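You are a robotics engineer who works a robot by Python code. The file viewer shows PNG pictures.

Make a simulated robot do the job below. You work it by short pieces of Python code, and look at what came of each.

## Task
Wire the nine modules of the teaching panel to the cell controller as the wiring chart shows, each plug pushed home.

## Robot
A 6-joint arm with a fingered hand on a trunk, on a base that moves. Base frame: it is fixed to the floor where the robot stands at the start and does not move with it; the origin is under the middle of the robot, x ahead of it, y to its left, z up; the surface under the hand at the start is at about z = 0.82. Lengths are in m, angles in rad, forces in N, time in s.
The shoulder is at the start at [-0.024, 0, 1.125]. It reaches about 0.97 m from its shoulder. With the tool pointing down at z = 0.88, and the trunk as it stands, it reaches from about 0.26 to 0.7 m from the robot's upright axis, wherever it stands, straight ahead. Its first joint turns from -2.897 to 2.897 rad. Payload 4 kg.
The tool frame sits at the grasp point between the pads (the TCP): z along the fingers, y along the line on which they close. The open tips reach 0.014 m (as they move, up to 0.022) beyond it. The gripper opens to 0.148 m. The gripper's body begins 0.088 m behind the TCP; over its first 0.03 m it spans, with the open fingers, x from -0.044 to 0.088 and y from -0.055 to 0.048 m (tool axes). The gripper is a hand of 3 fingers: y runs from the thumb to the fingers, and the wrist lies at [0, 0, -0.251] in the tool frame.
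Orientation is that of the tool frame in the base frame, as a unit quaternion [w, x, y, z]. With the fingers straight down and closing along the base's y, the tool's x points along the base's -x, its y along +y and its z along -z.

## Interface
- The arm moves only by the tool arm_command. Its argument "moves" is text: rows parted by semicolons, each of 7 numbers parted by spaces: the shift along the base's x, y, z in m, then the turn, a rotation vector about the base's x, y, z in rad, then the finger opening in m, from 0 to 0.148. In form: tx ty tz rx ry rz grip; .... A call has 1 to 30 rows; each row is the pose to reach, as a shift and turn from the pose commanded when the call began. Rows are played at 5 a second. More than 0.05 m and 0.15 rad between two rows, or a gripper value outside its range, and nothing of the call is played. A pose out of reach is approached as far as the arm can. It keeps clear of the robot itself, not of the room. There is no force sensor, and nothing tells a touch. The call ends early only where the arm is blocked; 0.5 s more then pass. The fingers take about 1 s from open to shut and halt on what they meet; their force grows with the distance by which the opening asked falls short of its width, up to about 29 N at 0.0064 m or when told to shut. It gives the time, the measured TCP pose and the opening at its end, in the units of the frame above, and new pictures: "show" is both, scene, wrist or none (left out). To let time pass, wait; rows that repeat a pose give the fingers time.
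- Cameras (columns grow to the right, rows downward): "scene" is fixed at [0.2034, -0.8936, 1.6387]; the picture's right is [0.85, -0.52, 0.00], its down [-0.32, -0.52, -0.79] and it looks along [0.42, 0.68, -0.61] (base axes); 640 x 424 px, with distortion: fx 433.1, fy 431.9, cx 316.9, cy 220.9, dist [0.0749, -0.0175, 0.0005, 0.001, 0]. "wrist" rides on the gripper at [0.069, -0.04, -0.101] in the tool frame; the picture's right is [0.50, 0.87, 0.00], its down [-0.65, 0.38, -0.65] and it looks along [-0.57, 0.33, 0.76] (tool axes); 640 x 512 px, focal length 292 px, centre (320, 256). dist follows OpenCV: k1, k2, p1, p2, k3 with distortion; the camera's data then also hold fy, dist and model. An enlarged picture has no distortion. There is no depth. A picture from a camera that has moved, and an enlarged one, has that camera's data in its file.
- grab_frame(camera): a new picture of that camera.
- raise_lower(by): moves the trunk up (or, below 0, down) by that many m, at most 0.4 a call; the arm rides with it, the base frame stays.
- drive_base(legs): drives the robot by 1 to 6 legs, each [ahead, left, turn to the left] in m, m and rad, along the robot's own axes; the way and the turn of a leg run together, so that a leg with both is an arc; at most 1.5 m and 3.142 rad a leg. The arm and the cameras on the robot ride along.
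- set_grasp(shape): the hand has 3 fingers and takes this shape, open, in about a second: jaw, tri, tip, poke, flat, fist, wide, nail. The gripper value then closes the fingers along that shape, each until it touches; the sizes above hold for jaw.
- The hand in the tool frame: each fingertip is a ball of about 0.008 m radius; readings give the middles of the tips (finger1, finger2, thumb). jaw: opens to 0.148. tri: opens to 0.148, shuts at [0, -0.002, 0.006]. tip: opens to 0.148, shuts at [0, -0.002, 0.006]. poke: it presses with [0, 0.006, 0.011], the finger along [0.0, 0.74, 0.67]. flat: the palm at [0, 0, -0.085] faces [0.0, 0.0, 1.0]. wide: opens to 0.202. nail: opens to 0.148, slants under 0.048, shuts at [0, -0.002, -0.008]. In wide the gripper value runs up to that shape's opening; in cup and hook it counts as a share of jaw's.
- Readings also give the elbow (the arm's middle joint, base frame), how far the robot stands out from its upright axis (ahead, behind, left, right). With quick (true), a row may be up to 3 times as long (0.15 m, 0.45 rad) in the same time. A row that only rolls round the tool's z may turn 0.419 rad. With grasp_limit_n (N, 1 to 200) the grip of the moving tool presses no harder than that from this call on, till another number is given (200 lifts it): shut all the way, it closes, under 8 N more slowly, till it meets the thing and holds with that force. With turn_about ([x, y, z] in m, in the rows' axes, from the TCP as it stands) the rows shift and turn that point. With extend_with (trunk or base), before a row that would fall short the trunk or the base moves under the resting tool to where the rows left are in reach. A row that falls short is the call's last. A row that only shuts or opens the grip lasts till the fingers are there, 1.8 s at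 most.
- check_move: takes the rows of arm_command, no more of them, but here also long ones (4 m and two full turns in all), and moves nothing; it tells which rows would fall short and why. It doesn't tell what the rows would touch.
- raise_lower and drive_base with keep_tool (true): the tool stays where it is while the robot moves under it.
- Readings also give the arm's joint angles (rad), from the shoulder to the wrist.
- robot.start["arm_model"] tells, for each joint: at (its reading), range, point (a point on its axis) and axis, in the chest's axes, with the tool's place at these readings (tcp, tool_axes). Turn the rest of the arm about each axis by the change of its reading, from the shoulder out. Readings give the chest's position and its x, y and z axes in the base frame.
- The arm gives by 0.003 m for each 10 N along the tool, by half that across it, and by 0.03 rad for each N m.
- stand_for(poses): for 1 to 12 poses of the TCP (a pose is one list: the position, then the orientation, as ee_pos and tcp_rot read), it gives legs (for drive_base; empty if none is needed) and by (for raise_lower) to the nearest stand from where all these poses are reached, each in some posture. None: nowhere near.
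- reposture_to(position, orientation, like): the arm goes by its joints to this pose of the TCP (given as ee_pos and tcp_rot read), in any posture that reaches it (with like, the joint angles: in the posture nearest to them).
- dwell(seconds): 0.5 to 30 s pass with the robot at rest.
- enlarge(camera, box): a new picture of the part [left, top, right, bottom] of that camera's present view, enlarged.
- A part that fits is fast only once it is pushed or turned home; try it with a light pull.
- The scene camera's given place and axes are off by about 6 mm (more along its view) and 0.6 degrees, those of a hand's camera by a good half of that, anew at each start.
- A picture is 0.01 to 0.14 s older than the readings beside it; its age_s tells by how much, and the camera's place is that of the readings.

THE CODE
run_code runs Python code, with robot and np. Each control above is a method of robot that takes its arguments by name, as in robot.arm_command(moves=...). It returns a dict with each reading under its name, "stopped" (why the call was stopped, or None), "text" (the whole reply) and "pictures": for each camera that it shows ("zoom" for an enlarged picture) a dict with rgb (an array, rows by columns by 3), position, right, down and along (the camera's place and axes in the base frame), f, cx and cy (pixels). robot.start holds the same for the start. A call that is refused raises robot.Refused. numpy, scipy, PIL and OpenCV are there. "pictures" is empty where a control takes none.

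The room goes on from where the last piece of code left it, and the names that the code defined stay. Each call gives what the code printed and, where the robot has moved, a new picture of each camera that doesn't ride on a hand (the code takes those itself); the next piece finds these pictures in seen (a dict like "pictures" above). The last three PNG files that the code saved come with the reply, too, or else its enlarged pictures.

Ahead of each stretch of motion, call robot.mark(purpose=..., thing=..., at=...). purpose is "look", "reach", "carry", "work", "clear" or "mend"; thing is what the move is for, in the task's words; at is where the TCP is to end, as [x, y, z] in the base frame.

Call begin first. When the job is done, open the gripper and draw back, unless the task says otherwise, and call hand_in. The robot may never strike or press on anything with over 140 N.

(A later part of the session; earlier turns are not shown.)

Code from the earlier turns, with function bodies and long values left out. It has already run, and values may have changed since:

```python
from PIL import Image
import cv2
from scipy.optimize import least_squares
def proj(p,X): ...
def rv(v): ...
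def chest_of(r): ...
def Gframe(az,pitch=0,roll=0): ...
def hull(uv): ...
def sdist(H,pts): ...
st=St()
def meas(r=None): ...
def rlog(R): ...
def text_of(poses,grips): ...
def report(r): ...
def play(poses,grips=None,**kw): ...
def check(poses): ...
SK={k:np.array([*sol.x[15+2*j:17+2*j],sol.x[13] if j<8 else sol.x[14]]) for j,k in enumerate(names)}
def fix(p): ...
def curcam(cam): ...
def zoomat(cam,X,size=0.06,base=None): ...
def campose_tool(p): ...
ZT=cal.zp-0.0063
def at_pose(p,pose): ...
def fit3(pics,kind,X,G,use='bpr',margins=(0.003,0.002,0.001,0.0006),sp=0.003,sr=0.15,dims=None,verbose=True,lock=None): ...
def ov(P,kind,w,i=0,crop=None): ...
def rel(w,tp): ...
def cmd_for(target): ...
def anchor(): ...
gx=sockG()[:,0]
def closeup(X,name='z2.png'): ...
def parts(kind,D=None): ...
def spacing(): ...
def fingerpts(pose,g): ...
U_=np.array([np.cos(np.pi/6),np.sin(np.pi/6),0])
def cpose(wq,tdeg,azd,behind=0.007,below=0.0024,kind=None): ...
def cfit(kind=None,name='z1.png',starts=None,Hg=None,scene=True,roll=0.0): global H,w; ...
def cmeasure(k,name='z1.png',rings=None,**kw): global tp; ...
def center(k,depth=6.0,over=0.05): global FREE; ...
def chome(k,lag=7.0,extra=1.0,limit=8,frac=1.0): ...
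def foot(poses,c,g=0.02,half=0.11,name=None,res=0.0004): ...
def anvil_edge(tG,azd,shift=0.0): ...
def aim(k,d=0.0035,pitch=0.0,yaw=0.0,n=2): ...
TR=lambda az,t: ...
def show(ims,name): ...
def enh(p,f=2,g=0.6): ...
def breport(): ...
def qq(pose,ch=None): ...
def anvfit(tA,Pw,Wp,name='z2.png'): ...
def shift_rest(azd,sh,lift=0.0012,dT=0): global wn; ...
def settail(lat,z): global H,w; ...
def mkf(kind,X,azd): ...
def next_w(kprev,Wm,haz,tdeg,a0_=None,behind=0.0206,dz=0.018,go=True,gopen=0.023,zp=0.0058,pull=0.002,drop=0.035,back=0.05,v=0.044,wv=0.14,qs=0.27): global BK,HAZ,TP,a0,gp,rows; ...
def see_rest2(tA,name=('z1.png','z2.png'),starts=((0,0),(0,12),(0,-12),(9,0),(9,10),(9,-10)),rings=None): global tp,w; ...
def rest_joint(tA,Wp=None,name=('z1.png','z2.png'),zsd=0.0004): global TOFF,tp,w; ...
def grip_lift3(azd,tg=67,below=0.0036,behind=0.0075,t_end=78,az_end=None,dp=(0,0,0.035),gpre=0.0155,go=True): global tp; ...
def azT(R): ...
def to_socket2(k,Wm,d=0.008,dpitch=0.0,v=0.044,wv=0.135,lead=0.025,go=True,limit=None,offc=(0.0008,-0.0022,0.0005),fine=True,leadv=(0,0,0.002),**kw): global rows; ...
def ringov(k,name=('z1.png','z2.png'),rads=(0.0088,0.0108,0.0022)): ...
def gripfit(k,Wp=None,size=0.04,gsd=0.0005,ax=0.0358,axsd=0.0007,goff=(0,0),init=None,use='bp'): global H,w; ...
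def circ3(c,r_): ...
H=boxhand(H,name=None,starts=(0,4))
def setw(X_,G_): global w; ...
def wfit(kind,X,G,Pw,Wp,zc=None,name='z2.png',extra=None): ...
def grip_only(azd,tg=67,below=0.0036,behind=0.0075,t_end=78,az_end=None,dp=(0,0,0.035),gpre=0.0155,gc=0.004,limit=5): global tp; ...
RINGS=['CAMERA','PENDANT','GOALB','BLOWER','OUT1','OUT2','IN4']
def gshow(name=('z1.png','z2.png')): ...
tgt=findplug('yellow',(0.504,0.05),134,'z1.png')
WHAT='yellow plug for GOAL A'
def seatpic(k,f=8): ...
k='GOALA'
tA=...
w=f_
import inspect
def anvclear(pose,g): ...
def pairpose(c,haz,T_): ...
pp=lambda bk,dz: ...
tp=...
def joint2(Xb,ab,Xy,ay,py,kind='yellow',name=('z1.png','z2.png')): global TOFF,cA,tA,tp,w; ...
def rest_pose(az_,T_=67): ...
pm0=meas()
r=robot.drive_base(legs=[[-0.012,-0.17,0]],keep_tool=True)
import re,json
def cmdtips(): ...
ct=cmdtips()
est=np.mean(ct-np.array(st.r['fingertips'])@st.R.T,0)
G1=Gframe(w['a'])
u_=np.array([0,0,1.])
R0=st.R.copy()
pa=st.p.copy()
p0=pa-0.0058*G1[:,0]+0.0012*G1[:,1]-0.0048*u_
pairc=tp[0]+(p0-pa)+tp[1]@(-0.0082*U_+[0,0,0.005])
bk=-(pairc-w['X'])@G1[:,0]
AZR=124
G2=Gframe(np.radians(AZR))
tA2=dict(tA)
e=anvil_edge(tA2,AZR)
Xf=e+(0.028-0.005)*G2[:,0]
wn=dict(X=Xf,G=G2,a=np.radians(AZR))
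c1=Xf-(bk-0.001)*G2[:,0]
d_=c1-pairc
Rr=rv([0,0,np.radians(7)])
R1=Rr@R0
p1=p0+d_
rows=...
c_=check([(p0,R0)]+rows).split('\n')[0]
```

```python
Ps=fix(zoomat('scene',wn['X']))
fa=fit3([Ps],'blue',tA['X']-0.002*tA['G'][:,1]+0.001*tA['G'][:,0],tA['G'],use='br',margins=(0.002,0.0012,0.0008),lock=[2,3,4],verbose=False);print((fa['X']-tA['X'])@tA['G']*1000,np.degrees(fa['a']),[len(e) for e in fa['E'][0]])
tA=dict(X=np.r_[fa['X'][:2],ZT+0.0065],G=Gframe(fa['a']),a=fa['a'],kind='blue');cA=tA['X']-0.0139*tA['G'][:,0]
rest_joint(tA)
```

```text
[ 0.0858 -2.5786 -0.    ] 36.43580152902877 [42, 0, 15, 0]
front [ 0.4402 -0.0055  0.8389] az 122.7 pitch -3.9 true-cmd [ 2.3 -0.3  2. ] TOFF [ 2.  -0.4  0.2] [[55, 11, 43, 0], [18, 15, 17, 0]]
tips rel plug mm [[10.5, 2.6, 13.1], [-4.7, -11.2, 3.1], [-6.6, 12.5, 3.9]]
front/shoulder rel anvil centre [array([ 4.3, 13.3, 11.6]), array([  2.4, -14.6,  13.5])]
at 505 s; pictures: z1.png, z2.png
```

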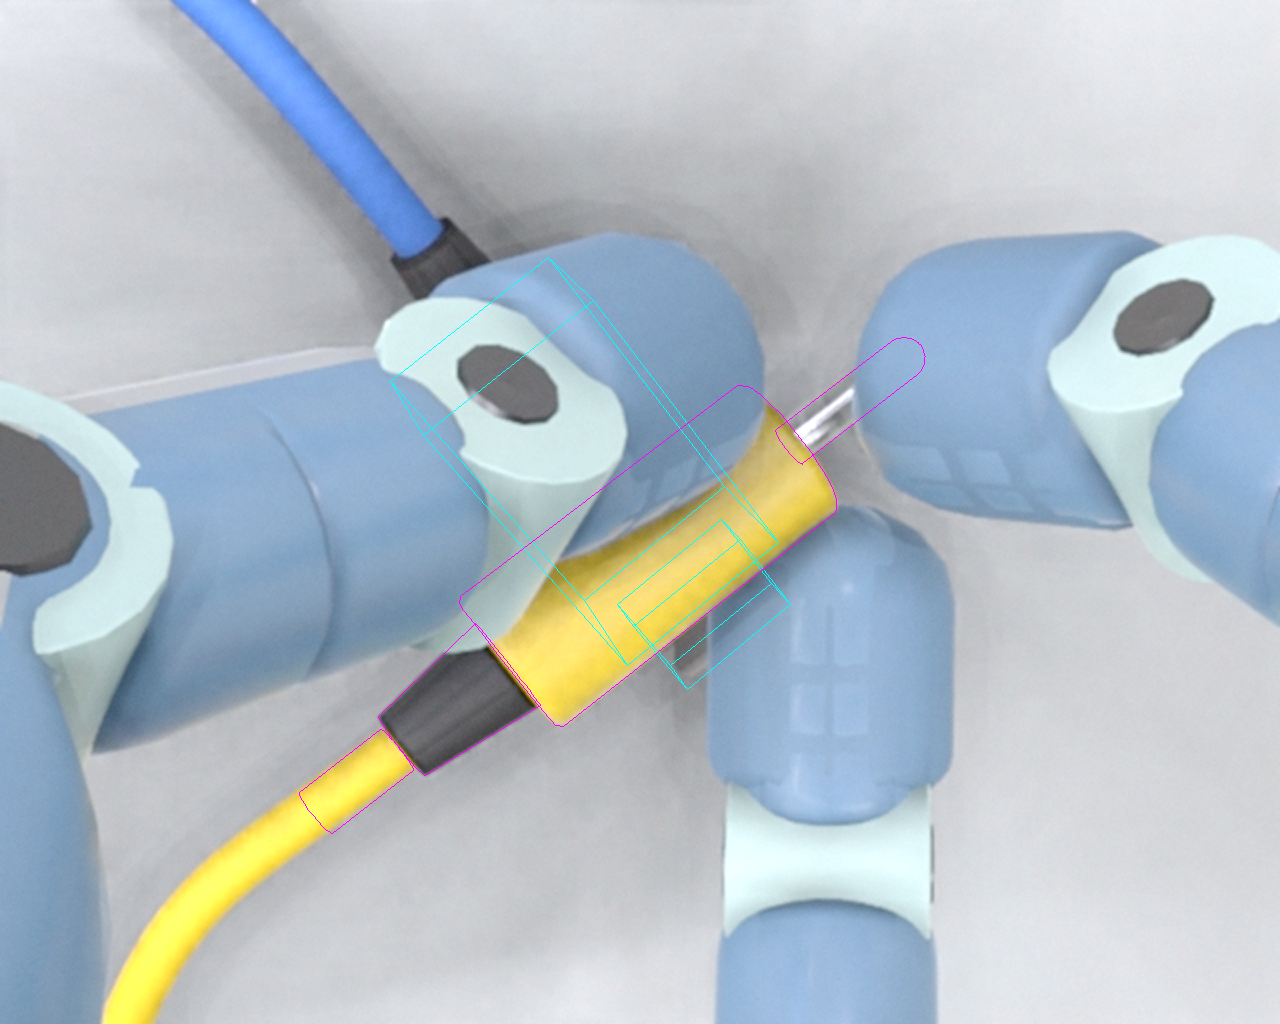

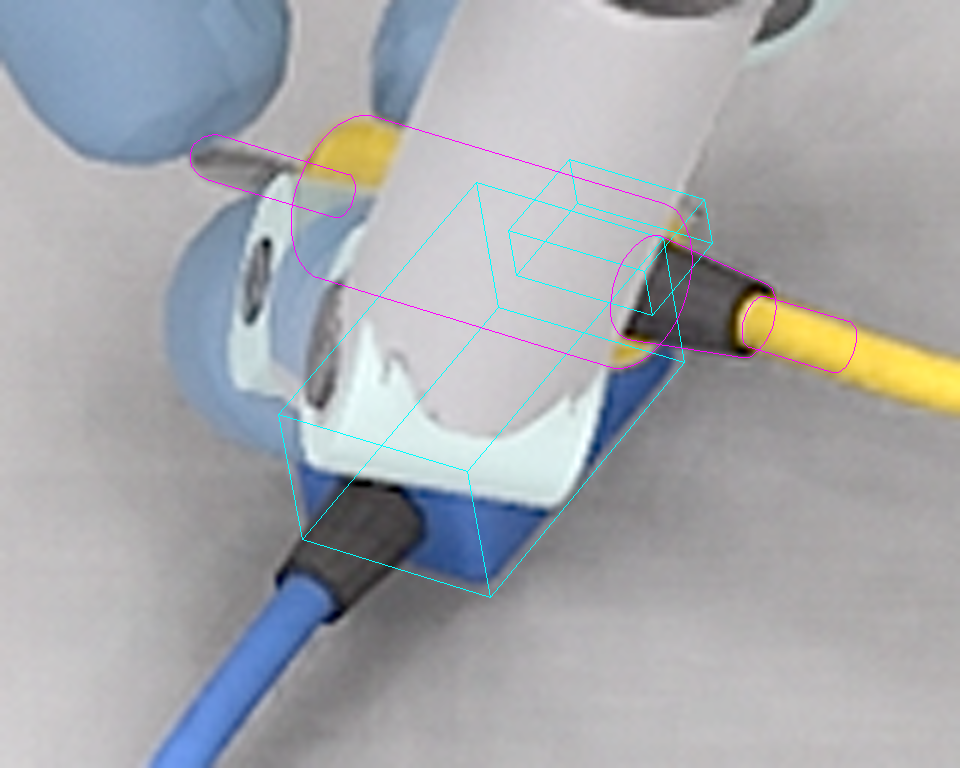

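```python
G1=Gframe(w['a']);sh=0.003*G1[:,0]+0.0015*G1[:,1];Xf=w['X']+sh;Xf[2]=ZT+0.0194;wq=dict(X=Xf,G=G1,a=w['a'])
for az_ in(122,130): print(qq(cpose(wq,66,az_,below=0.004,behind=0.0075)))
im=foot([cpose(wq,66,124,below=0.004,behind=0.0075)],Xf-0.04*G1[:,0],g=0.0185,half=0.1,res=0.00025);Image.fromarray(im).save('z1.png')
P=at_pose(robot.grab_frame(camera='wrist')['pictures']['wrist'],tp) if False else None
Pw=at_pose(zoomat('wrist',Xf-0.05*G1[:,0]-0.015*G1[:,1],0.16),tp);im=enh(Pw)
for F in fingerpts(cpose(wq,66,124,below=0.004,behind=0.0075),0.0185)[1:]:
    for q in F[[0,4,7,9]]:
        sc=Pw['f']/((q-Pw['position'])@Pw['along']);cv2.circle(im,tuple((proj(Pw,q)*2).astype(int)),int(0.0085*sc*2),(255,0,0),1)
Image.fromarray(im).save('z2.png')
```

```text
[([29, 69, 64, 29, 104, -103], 11), ([29, 69, 64, -151, -104, 77], 11)]
[([26, 71, 58, 24, 108, -105], 7), ([26, 71, 58, -156, -108, 75], 7)]
at 505 s; pictures: z1.png, z2.png
```

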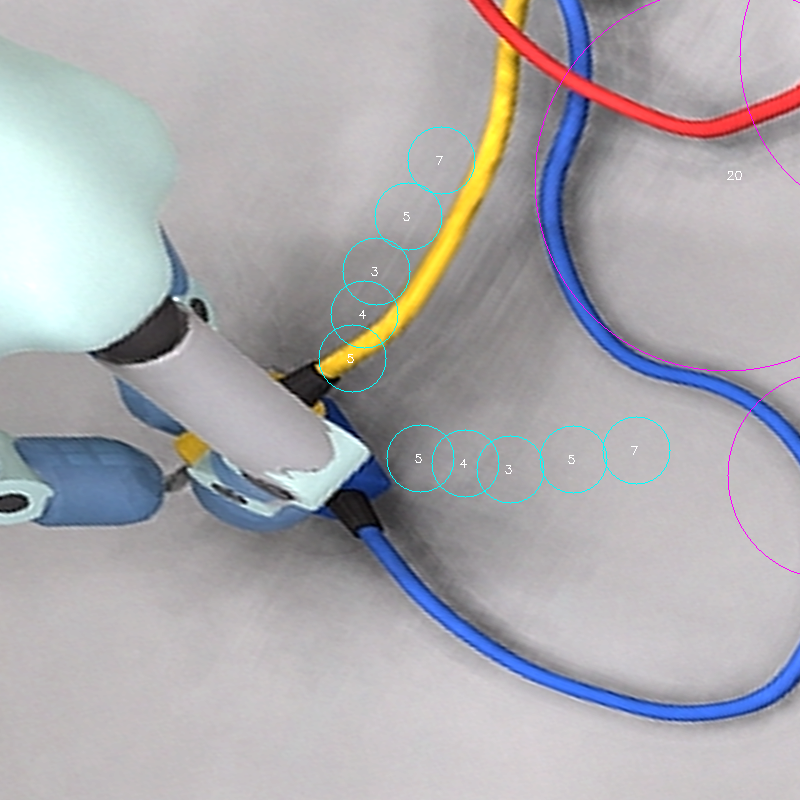

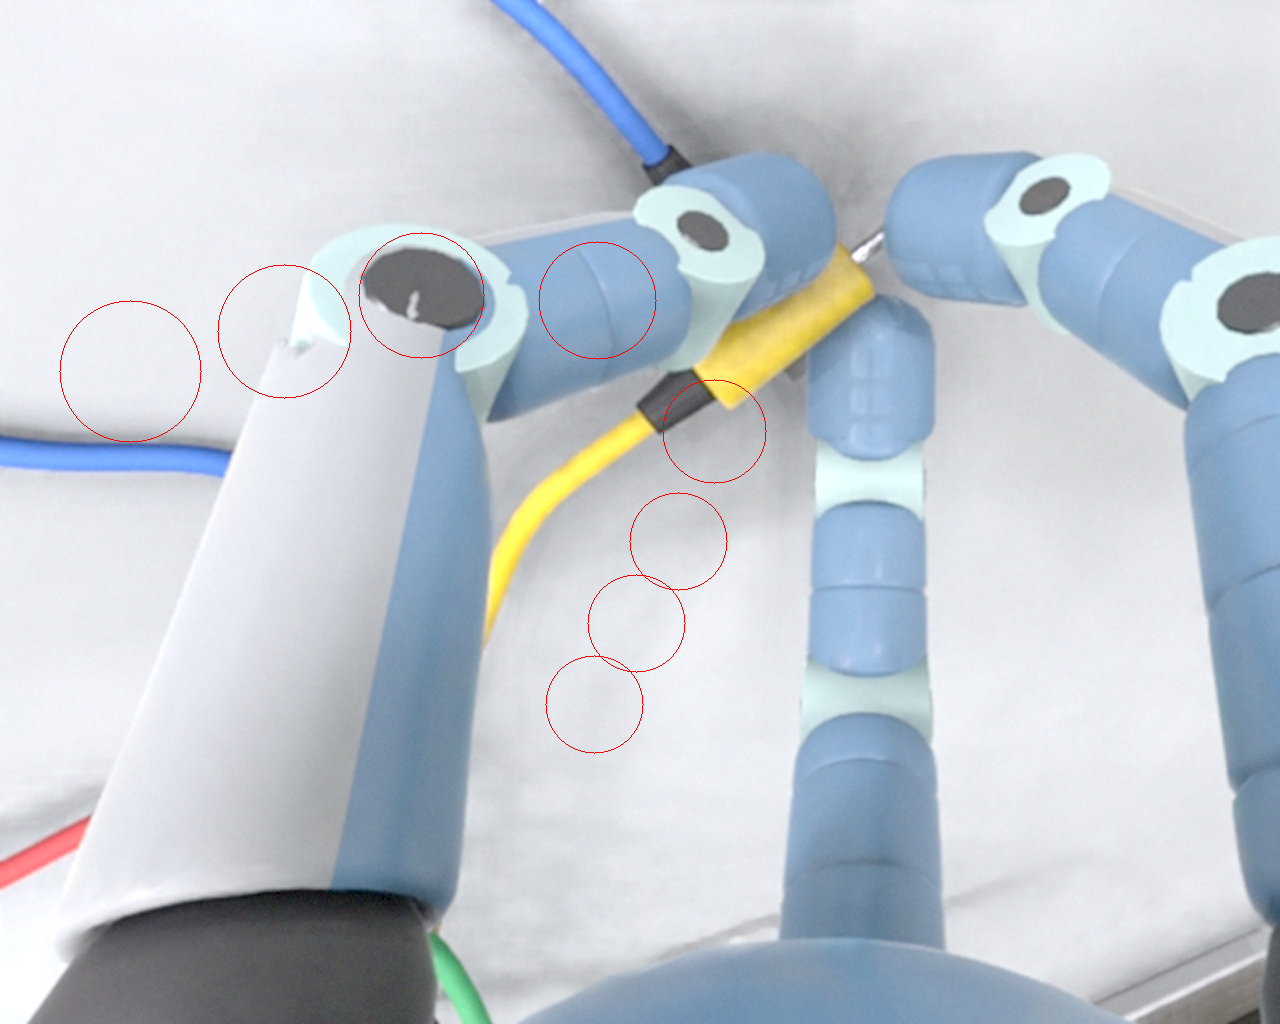

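```python
anchor();azd=124;sh=0.003*G1[:,0]+0.001*G1[:,1];Xf=w['X']+sh;Xf[2]=ZT+0.0194;wn=dict(X=Xf,G=G1,a=w['a'])
def pg(x,z,T_,g,az_):
    R=TR(np.radians(az_),np.radians(T_));c=Xf+x*0.001*G1[:,0];c[2]=ZT+z*0.001;return cmd_for((c-R@(-(0.0082+g/2)/2*U_+[0,0,0.0058]),R))
e_=cmd_for(cpose(wn,66,azd,below=0.004,behind=0.0075))
a_=(st.p+sh-[0,0,0.0003],st.R.copy())
rows=[(st.p+0.6*sh-[0,0,0.0003],st.R.copy()),a_,(a_[0]+[0,0,0.0008],a_[1]),pg(-10,23,32,0.029,126.5),pg(-17,23.3,39.5,0.029,126),pg(-26,23.2,47,0.029,125.5),pg(-33,21,54,0.028,125),pg(-36,16.5,60.5,0.024,124.5),e_,e_]
gs=[st.g,st.g,0.029,0.029,0.029,0.029,0.028,0.024,0.021,0.018]
print([round(np.linalg.norm(rlog(b[1]@a[1].T)),3) for a,b in zip(rows,rows[1:])],[np.round((p_-st.p)@G1*1000,1).tolist() for p_,_ in rows])
c_=check(rows).split('\n')[0];print(c_)
if 'every row' in c_:
    robot.mark(purpose='reach',thing=WHAT+': regrip at its strain relief',at=[float(x) for x in e_[0]])
    r=play(rows,gs);print(r['fingertips']);see_rest2(tA)
```

```text
[np.float64(0.0), np.float64(0.0), np.float64(0.073), np.float64(0.131), np.float64(0.131), np.float64(0.122), np.float64(0.114), np.float64(0.096), np.float64(0.0)] [[1.8, 0.6, -0.3], [3.0, 1.0, -0.3], [3.0, 1.0, 0.5], [1.7, -0.1, 5.1], [-6.8, -0.3, 6.2], [-17.4, -0.4, 6.6], [-26.0, -0.5, 4.6], [-30.9, -0.6, -0.7], [-32.8, -0.6, -5.3], [-32.8, -0.6, -5.3]]
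every row is in reach
t 508.5 stopped: None pos [ 0.4551 -0.0364  0.8425] err mm [-0.8 -1.3  0.2] deg [-0.12  0.14  0.17] gap 0.0206 q [28, 69, 0, 63, -152, -104, 76]
[[0.0119, 0.0072, 0.0045], [-0.0122, 0.0074, 0.0041], [0.0006, -0.0151, 0.0038]]
scores [100, 99, 99, 98, 98, 98] front [ 0.44   -0.0042  0.8383] az 117.6 pitch -0.5 true-cmd [ 1.7 -0.6  0.9]
tips rel plug mm [[-26.5, -0.1, 15.5], [-33.8, -13.4, -3.1], [-36.9, 12.3, -3.6]]
front/shoulder rel anvil centre [array([ 4.9, 14.5, 11. ]), array([  0.6, -13.2,  11.2])]
at 509 s; pictures: scene, z1.png, z2.png
```

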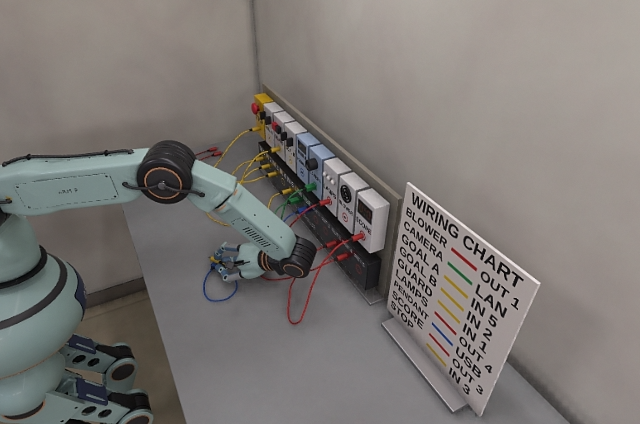

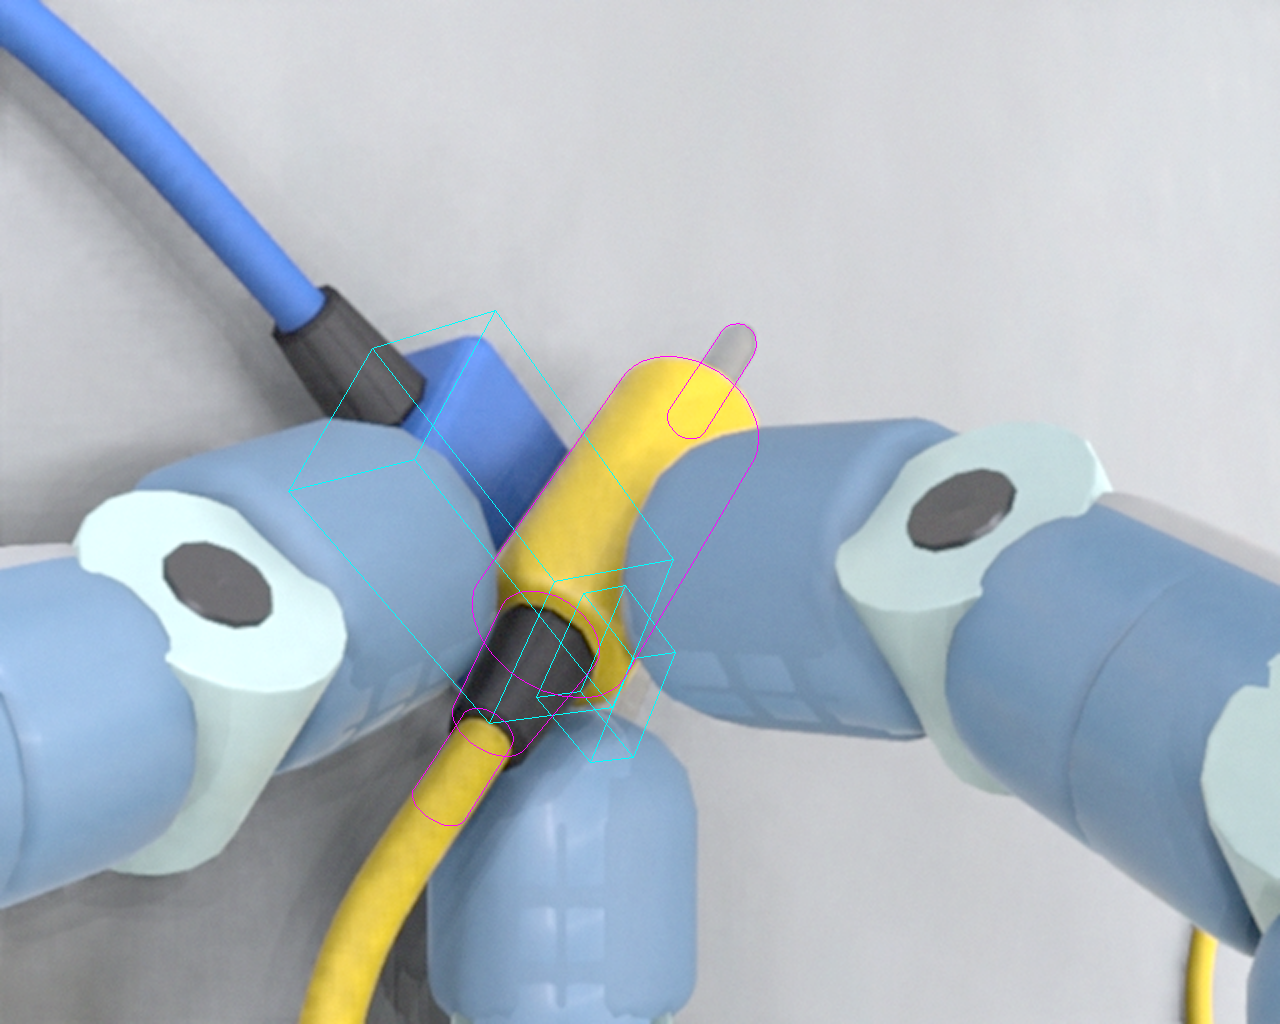

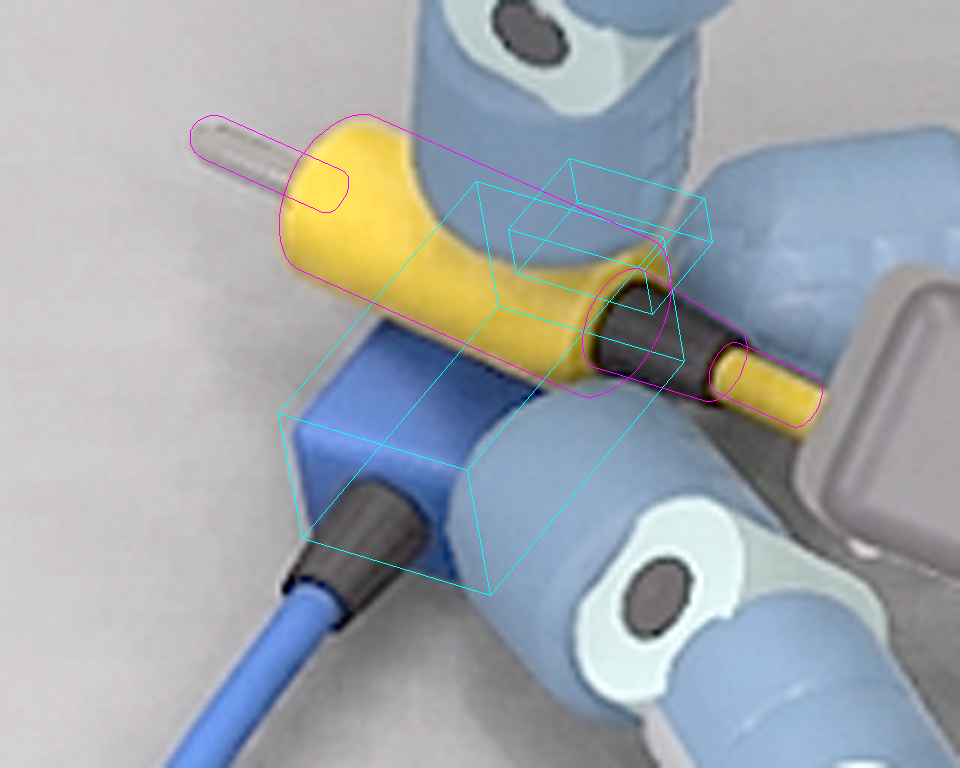

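```python
print(k,WHAT,tgt['kind'])
s_=grip_lift3(120,68,t_end=77,az_end=92,dp=(0.004,0.008,0.055))
```

```text
GOALA yellow plug for GOAL A yellow
adjust [ 0.1 -2.3 -0.2] 1 rows
t 510.2 stopped: None pos [ 0.4558 -0.0375  0.843 ] err mm [-0.2 -0.1  0.8] deg [-0.12 -0.15  0.19] gap 0.0098 q [30, 70, 0, 63, -149, -105, 77]
[[0.0099, 0.006, 0.0064], [-0.0084, 0.0058, 0.0047], [-0.0003, -0.0124, 0.0053]] spacing 19.9
t 511.7 stopped: None pos [ 0.4583 -0.0303  0.8961] err mm [ 0.6  0.  -0.2] deg [-0.32  0.23  0.42] gap 0.0098 q [38, 61, 0, 84, -130, -99, 80]
[[0.0079, 0.0053, 0.0049], [-0.0081, 0.0047, 0.0048], [-0.0003, -0.0124, 0.0053]] spacing 18.8
scores [-4, -24, -41, -229, -231] in hand: pitch up 18.4 yaw 11.1 world az 103.0 pitch 5.5 [[60, 17, 0, 0], [0, 0, 0, 0]] sd [1.83 0.5  0.71]
tips rel plug mm [[-22.0, -4.1, 12.1], [-27.9, -10.4, -1.4], [-24.6, 8.1, -3.0]]
at 512 s; pictures: scene, z1.png, z2.png
```

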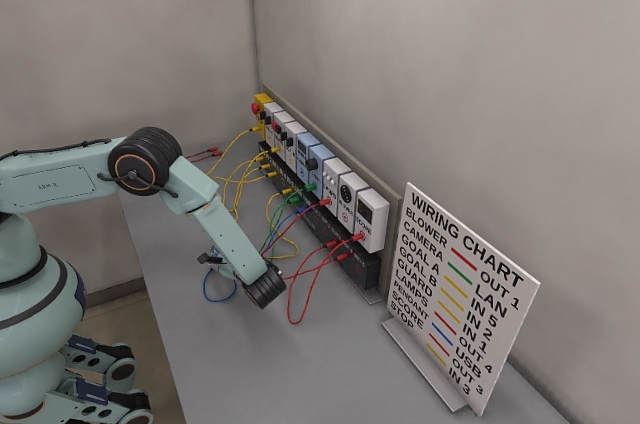

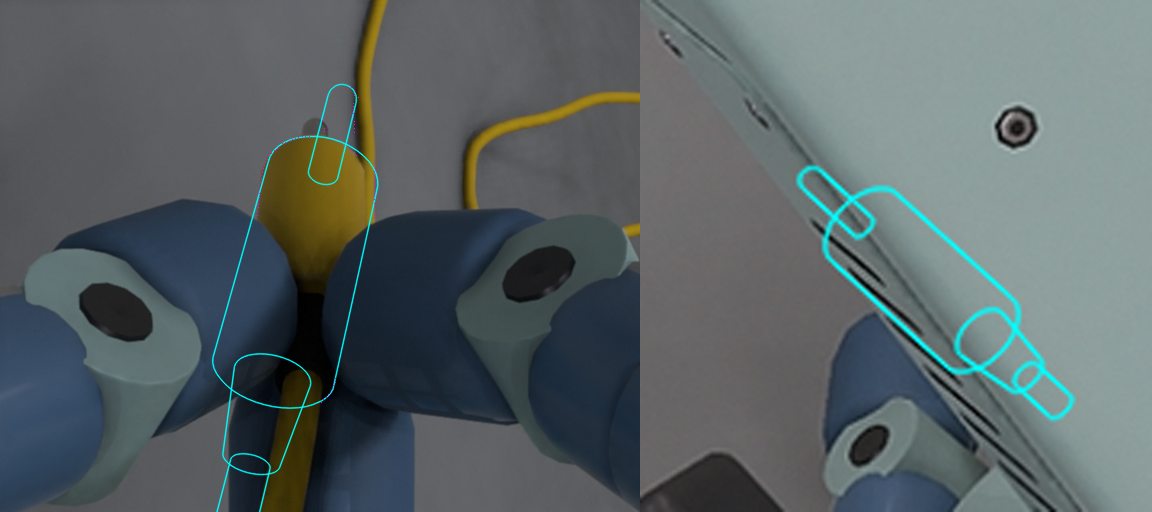

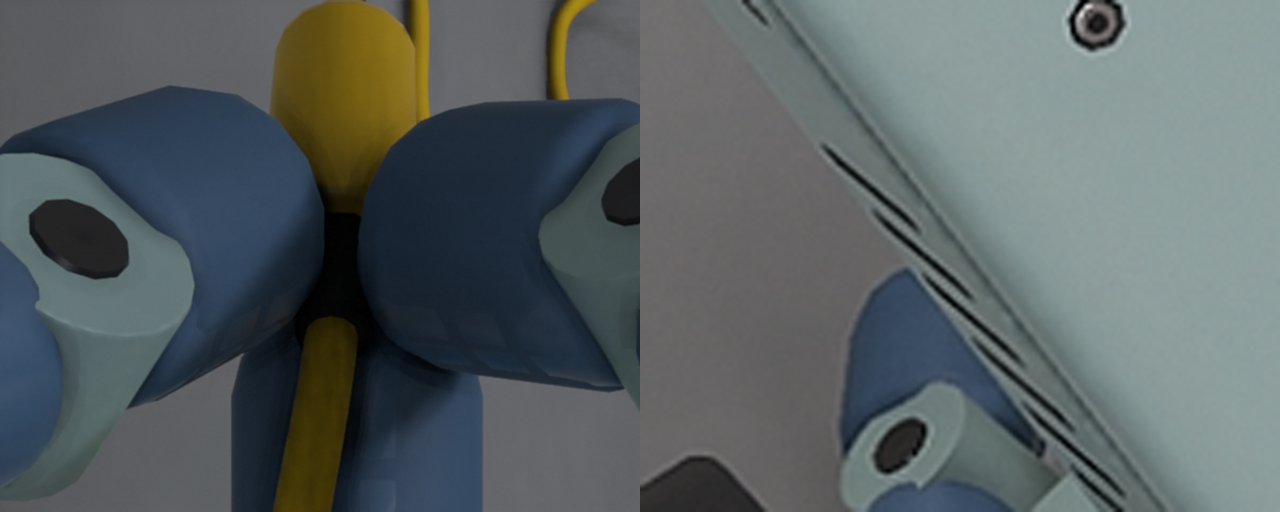

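```python
s_=cfit(scene=False,starts=[(0,0),(5,0),(10,0),(5,5),(5,-5),(-4,0)]);print(H[0]*1000)
try: print(RINGS)
except Exception as e: print(e)
```

```text
scores [-19, -20, -22, -22, -32, -83] in hand: pitch up 22.4 yaw 13.2 world az 104.7 pitch 9.5 [[59, 23, 0, 0]] sd [2.66 1.14 0.65]
tips rel plug mm [[-19.8, -4.2, 12.5], [-26.8, -10.9, -0.2], [-23.1, 7.3, -2.8]]
[ 8.6499 -4.4387 26.5955]
['CAMERA', 'PENDANT', 'GOALB', 'BLOWER', 'OUT1', 'OUT2', 'IN4']
at 512 s; pictures: z1.png
```

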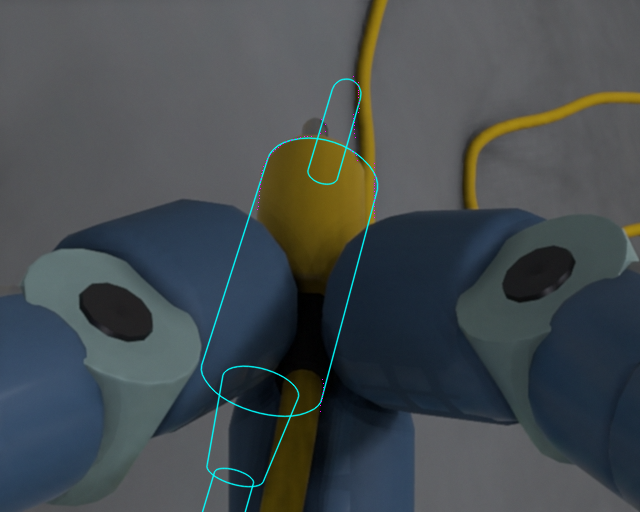

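```python
kind='yellow';L=0.028;c=tp[0]+tp[1]@(np.mean(st.r['fingertips'],0)*[0.5,0.5,1])
G0=np.stack([tp[1][:,2],np.cross(tp[1]@U_,tp[1][:,2]),tp[1]@U_],1)
Pw=at_pose(zoomat('wrist',c+0.022*G0[:,0],0.06),tp);B=parts(kind)
Eb=np.array([[258,200],[262,172],[268,154],[283,141],[300,136],[320,135],[342,141],[357,153],[365,185],[367,210]],float);Ep=np.array([[303,127],[307,120],[315,118],[323,120],[328,127]],float)
def get(x):
    G_=G0@Gframe(x[0],x[1]);return c+(L+0.0068+x[2])*G_[:,0]+x[3]*G_[:,1]+x[4]*G_[:,2],G_
def f(x):
    X_,G_=get(x);return np.r_[sdist(hull(proj(Pw,X_+B[0]@G_.T)),Eb),sdist(hull(proj(Pw,X_+B[1]@G_.T)),Ep),x[2:]/0.0004]
s=least_squares(f,np.zeros(5),x_scale=[0.03,0.03,0.001,0.001,0.001]);print(np.degrees(s.x[:2]),s.x[2:]*1000,np.round(s.fun,1))
setw(*get(s.x));H=rel(w,tp);w['E']=[[]];show([ov(Pw,kind,w,0)],'z1.png');print(H[0]*1000)
Wm=[[0.475,-0.005,0.935,62,78],[0.525,0.06,0.985,28,78],[0.595,0.165,1.005,4,78]]
to_socket2(k,Wm,d=0.0075,go=False,rings=RINGS)
```

```text
[1.2708 0.9905] [ 0.066   0.8556 -0.1635] [ 1.9  0.6  1.6  1.  -0.8 -0.8  0.5  1.5 -0.   1.3 -0.6 -0.3 -1.  -0.1  0.6  0.2  2.1 -0.4]
[ 1.1113 -1.5907 39.836 ]
q start [38, 61, 0, 84, -129, -99, 79] end [-25, 45, 0, 111, 32, -76, 48] min|q6| 73 limit margin 3 ikerr 0.0000
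clear {'panel': (0.038, 'tips', 1.0), 'knobs': (0.044, 'tips', 1.0), 'plugs': (0.045, 'knuckle', 1.0), 'table': (0.052, 'palm', 0.0)}
18 rows
every row is in reach pin to face [279. 269. 259. 248. 236. 223. 209. 193. 176. 159. 143. 127. 111.  95.  78.  53.  21.   8.] end az,T [-5.5 89. ]
[[0.459, -0.028, 0.901, 88], [0.463, -0.022, 0.91, 80], [0.467, -0.017, 0.919, 73], [0.472, -0.01, 0.929, 66], [0.478, -0.001, 0.94, 58], [0.486, 0.01, 0.951, 51], [0.496, 0.022, 0.962, 44], [0.507, 0.038, 0.973, 36], [0.522, 0.056, 0.983, 29], [0.537, 0.075, 0.991, 22], [0.552, 0.095, 0.997, 17], [0.568, 0.117, 1.001, 11], [0.584, 0.145, 1.003, 6], [0.603, 0.181, 1.006, 2], [0.621, 0.219, 1.008, -1], [0.649, 0.25, 1.009, -4], [0.681, 0.256, 1.007, -5], [0.693, 0.255, 1.006, -5]]
at 512 s; pictures: scene, z1.png
```

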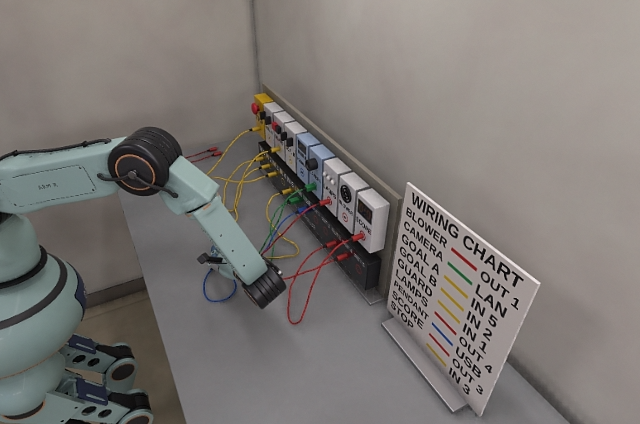

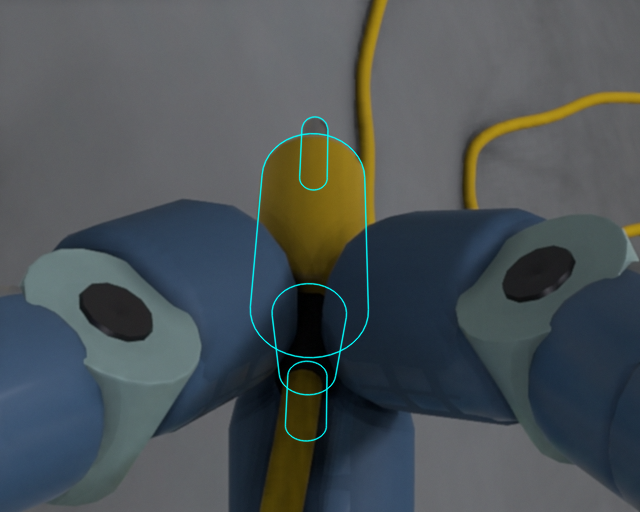

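```python
e=to_socket2(k,Wm,d=0.008)
```

```text
q start [38, 61, 0, 84, -129, -99, 79] end [-25, 45, 0, 111, 32, -76, 48] min|q6| 73 limit margin 3 ikerr 0.0000
clear {'panel': (0.039, 'tips', 1.0), 'knobs': (0.044, 'tips', 1.0), 'plugs': (0.045, 'knuckle', 1.0), 'table': (0.052, 'palm', 0.0)}
18 rows
every row is in reach pin to face [279. 269. 259. 248. 236. 223. 209. 193. 176. 159. 143. 127. 112.  95.  78.  53.  21.   9.] end az,T [-5.5 89. ]
t 515.8 stopped: None pos [0.6919 0.2549 1.0062] err mm [-1.   0.3  0.5] deg [ 0.19 -0.01  0.13] gap 0.0079 q [-25, 44, 0, 112, 31, -76, 49]
[[0.0074, 0.0054, 0.0054], [-0.0086, 0.0038, 0.0045], [0.0003, -0.0112, 0.0044]] spacing 17.4
true [0.6939 0.2546 1.0066] true-cmd mm [1.03 0.02 0.93] [ 0.06 -0.02  0.08] 5
scores [127, 127, 125, 125, 125, 125] in hand: pitch up 3.7 yaw 3.1 world az -2.3 pitch 2.7 [[62, 16, 0, 0], [61, 29, 0, 0]] sd [0.13 0.06 0.05]
tips rel plug mm [[-34.6, -2.0, 9.6], [-36.8, -8.4, -5.0], [-35.9, 9.0, -4.7]]
TIP rel socket mm [-7.38  3.63  2.65] front gap 21.06 roll,pitch(down+),yaw [-0.4 -2.7  1.9] [-53.    2.1   0.5]
at 516 s; pictures: scene, z1.png, z2.png
```

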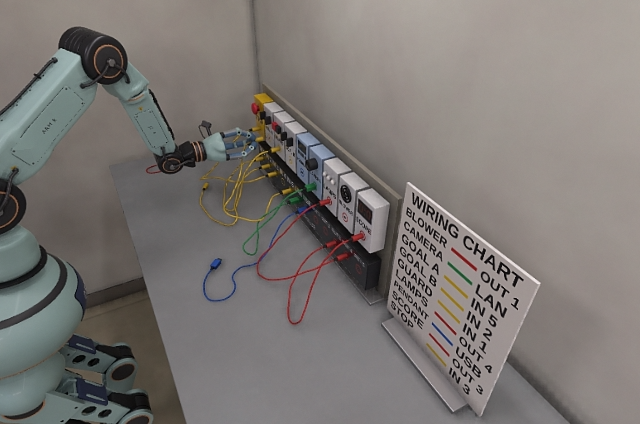

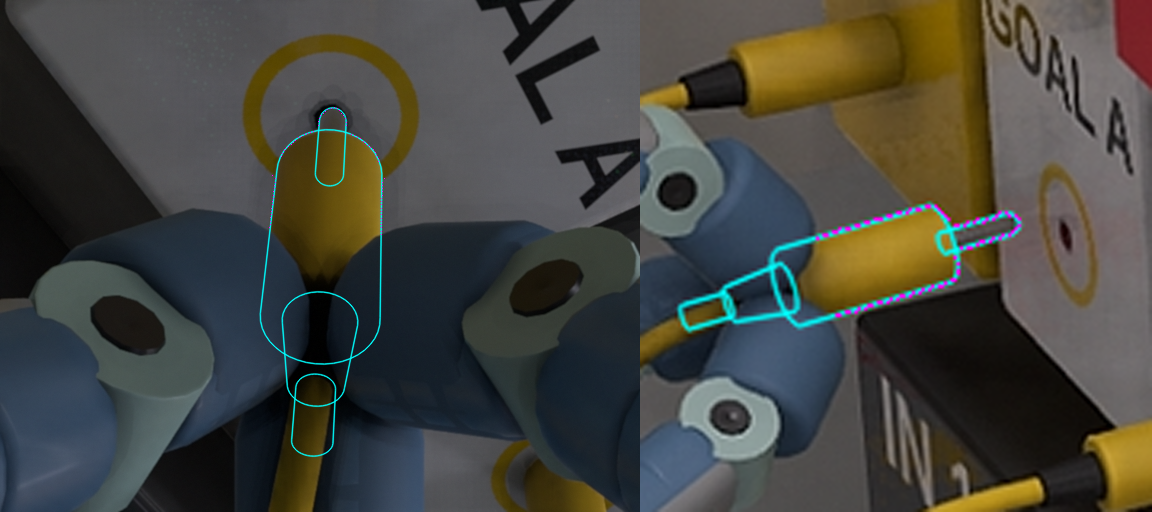

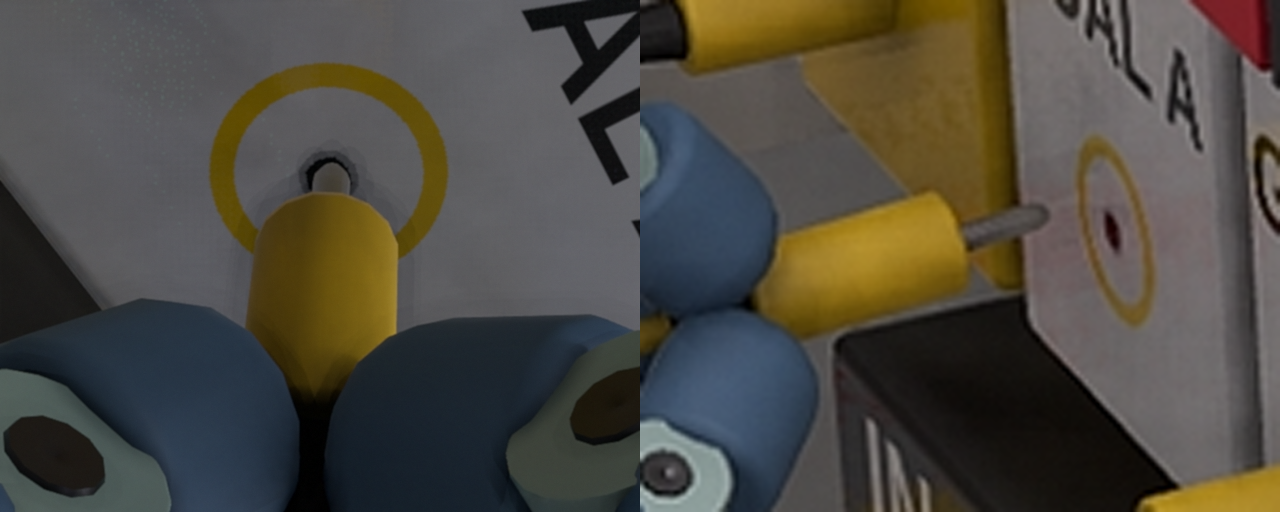

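```python
robot.mark(purpose='work',thing=WHAT+': line up with '+k,at=[float(x) for x in st.p+0.004*gx])
aim(k,0.0032,pitch=1.0,yaw=0.5);e=cmeasure(k);closeup(SK[k]-0.012*gx)
```

```text
t 517.0 stopped: None pos [0.6969 0.2519 1.0053] err mm [ 0.  -0.1  0.7] deg [-0.02  0.13  0.21] gap 0.008 q [-25, 44, 0, 111, 34, -73, 47]
[[0.0074, 0.0054, 0.0054], [-0.0086, 0.0038, 0.0045], [0.0003, -0.0112, 0.0044]]
true [0.6984 0.2515 1.0051] true-cmd mm [ 1.55 -0.48  0.51] [-0.09  0.1   0.05] 5
scores [104, 91, 90, 90, 88, 88] in hand: pitch up 3.8 yaw 3.2 world az -3.7 pitch 1.0 [[64, 14, 0, 0], [49, 29, 0, 0]] sd [0.19 0.09 0.05]
tips rel plug mm [[-34.5, -1.9, 9.7], [-36.8, -8.5, -4.9], [-35.9, 9.0, -4.8]]
TIP rel socket mm [-2.68 -0.43 -0.5 ] front gap 16.38 roll,pitch(down+),yaw [ 0.1 -1.   0.6] [-48.4  -0.9  -1.3]
at 517 s; pictures: scene, z1.png, z2.png
```

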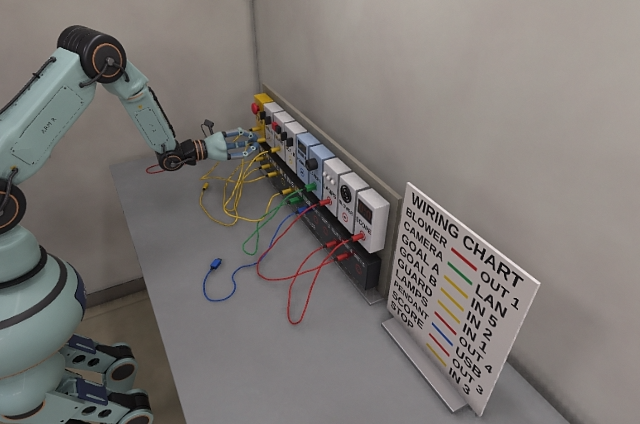

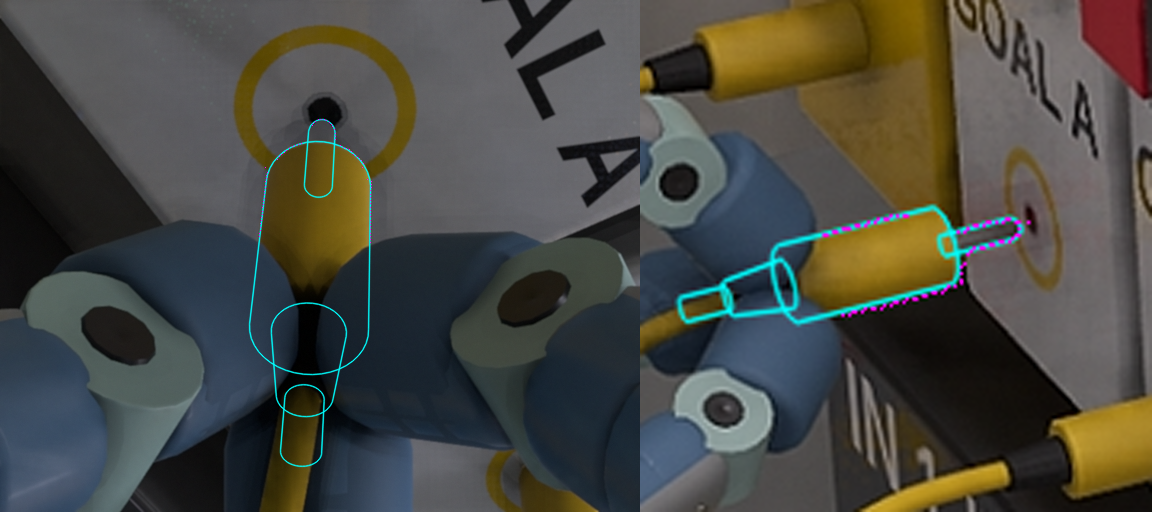

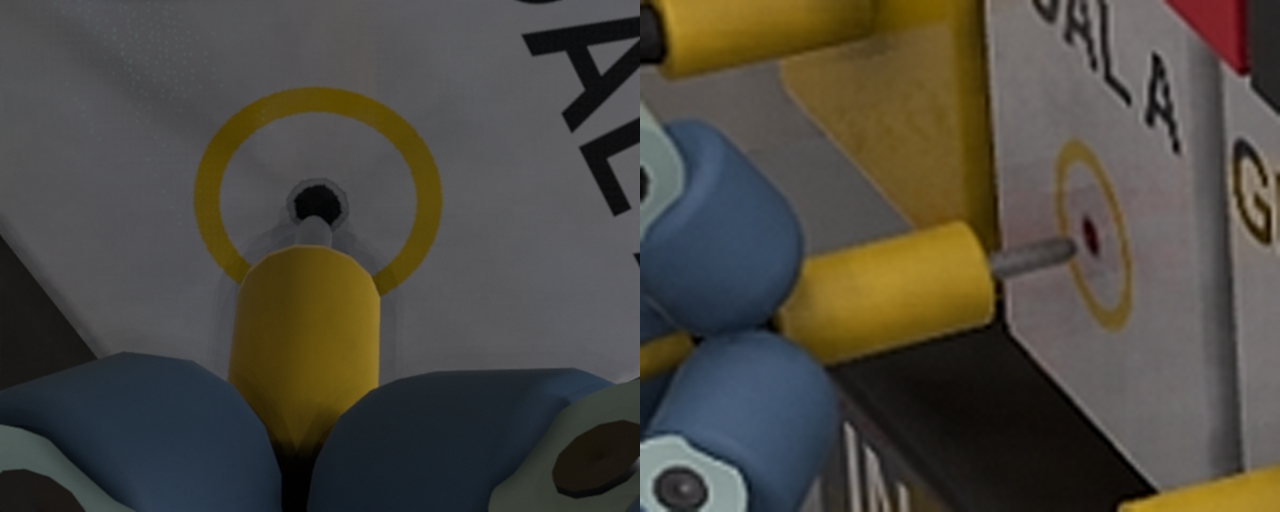

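```python
center(k,7)
```

```text
t 518.3 stopped: None pos [0.7048 0.2519 1.0062] err mm [-1.7  0.1  0.8] deg [-0.1   0.11  0.13] gap 0.0079 q [-25, 44, 0, 109, 33, -72, 47]
[[0.0074, 0.0054, 0.0054], [-0.0086, 0.0038, 0.0045], [0.0003, -0.0112, 0.0044]]
true [0.7061 0.2519 1.0062] true-cmd mm [-0.49  0.1   0.84] [-0.17  0.06  0.03] 5
true [0.7061 0.2519 1.0062] true-cmd mm [-0.47  0.1   0.83] [-0.17  0.07  0.03] 5
yellow front [0.746  0.2496 1.0056] az -2.5 pitch 1.5 roll -0.0 res 0.10 [[58, 0, 0, 0], [51, 0, 0, 0]] sd mm [0.19 0.17 0.1 ] deg [0.  1.  1.8] {}
tips rel plug mm [[-34.0, -0.8, 10.3], [-36.5, -7.3, -4.2], [-35.2, 10.1, -4.1]]
TIP rel socket mm [4.48 0.47 0.37] front gap 9.21 roll,pitch(down+),yaw [-0.  -1.5  1.8]
lag 2.1 (array([4.4804, 0.4737, 0.3668]), array([-41.1815,  -0.931 ,  -0.8587]))
at 518 s; pictures: scene, z1.png, z2.png
```

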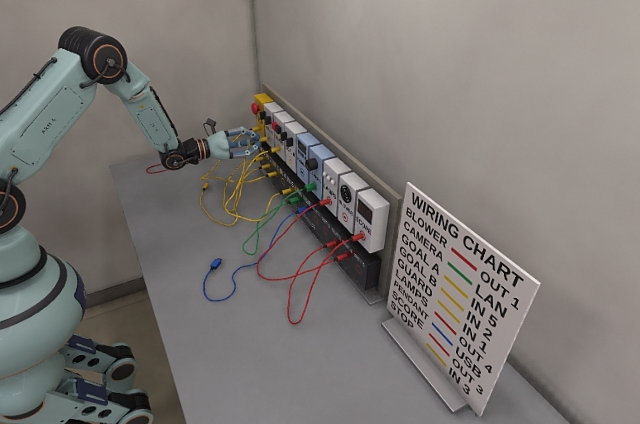

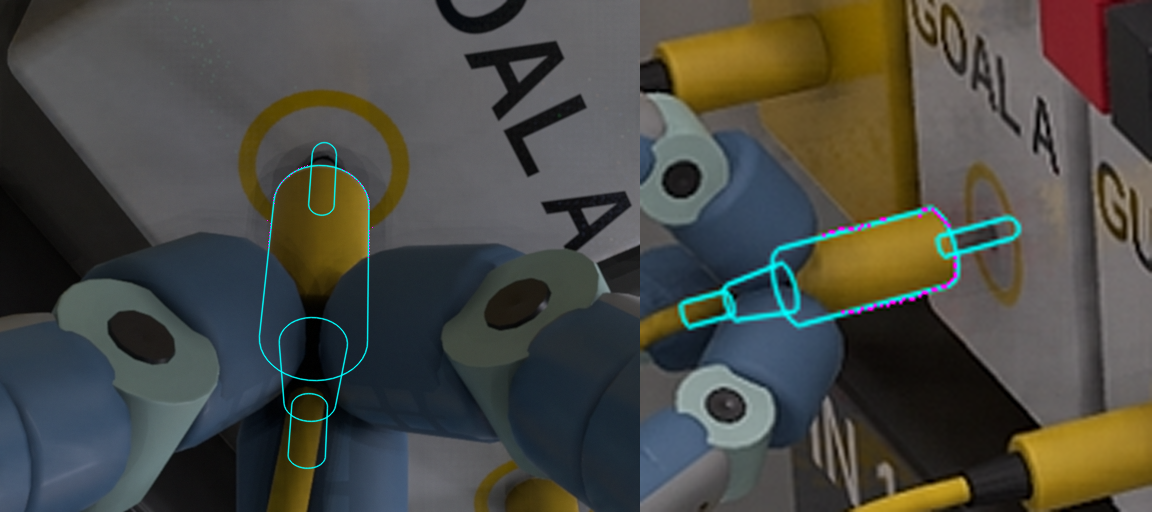

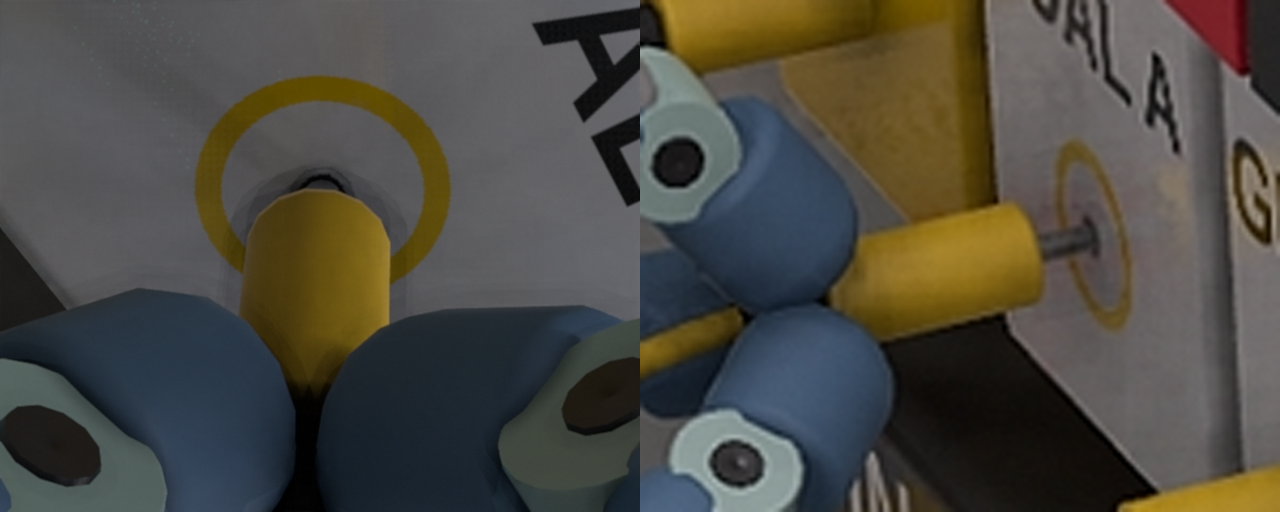

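```python
st.g=0;chome(k)
```

```text
advance 15.5 tail [0.9 0.9] side -1.2
t 519.3 stopped: None pos [0.7153 0.2522 1.0061] err mm [-6.6  1.8 -0.1] deg [-0.02  0.13  0.21] gap 0.0085 q [-24, 45, 0, 107, 33, -71, 46]
[[0.0067, 0.0037, 0.0046], [-0.0061, 0.0039, 0.0054], [0.0003, -0.0112, 0.0044]]
true [0.7167 0.2513 1.007 ] true-cmd mm [-5.24  0.86  0.81] [-0.2   0.1   0.09] 5
true [0.7167 0.2513 1.007 ] true-cmd mm [-5.24  0.85  0.81] [-0.2   0.1   0.09] 5
yellow front [0.7551 0.2489 1.0058] az -4.3 pitch 0.5 roll 0.0 res 0.08 [[62, 0, 0, 0], [50, 0, 0, 0]] sd mm [0.14 0.18 0.11] deg [0.  1.1 2. ] {}
tips rel plug mm [[-33.4, -0.5, 8.9], [-33.5, -7.2, -2.1], [-33.9, 9.1, -4.1]]
TIP rel socket mm [13.61  0.01  0.3 ] front gap 0.09 roll,pitch(down+),yaw [ 0.  -0.5 -0.1]
lag 6.9 (array([13.609 ,  0.0117,  0.301 ]), array([-32.0895,   0.0522,  -0.0702]))
at 519 s; pictures: scene, z1.png, z2.png
```

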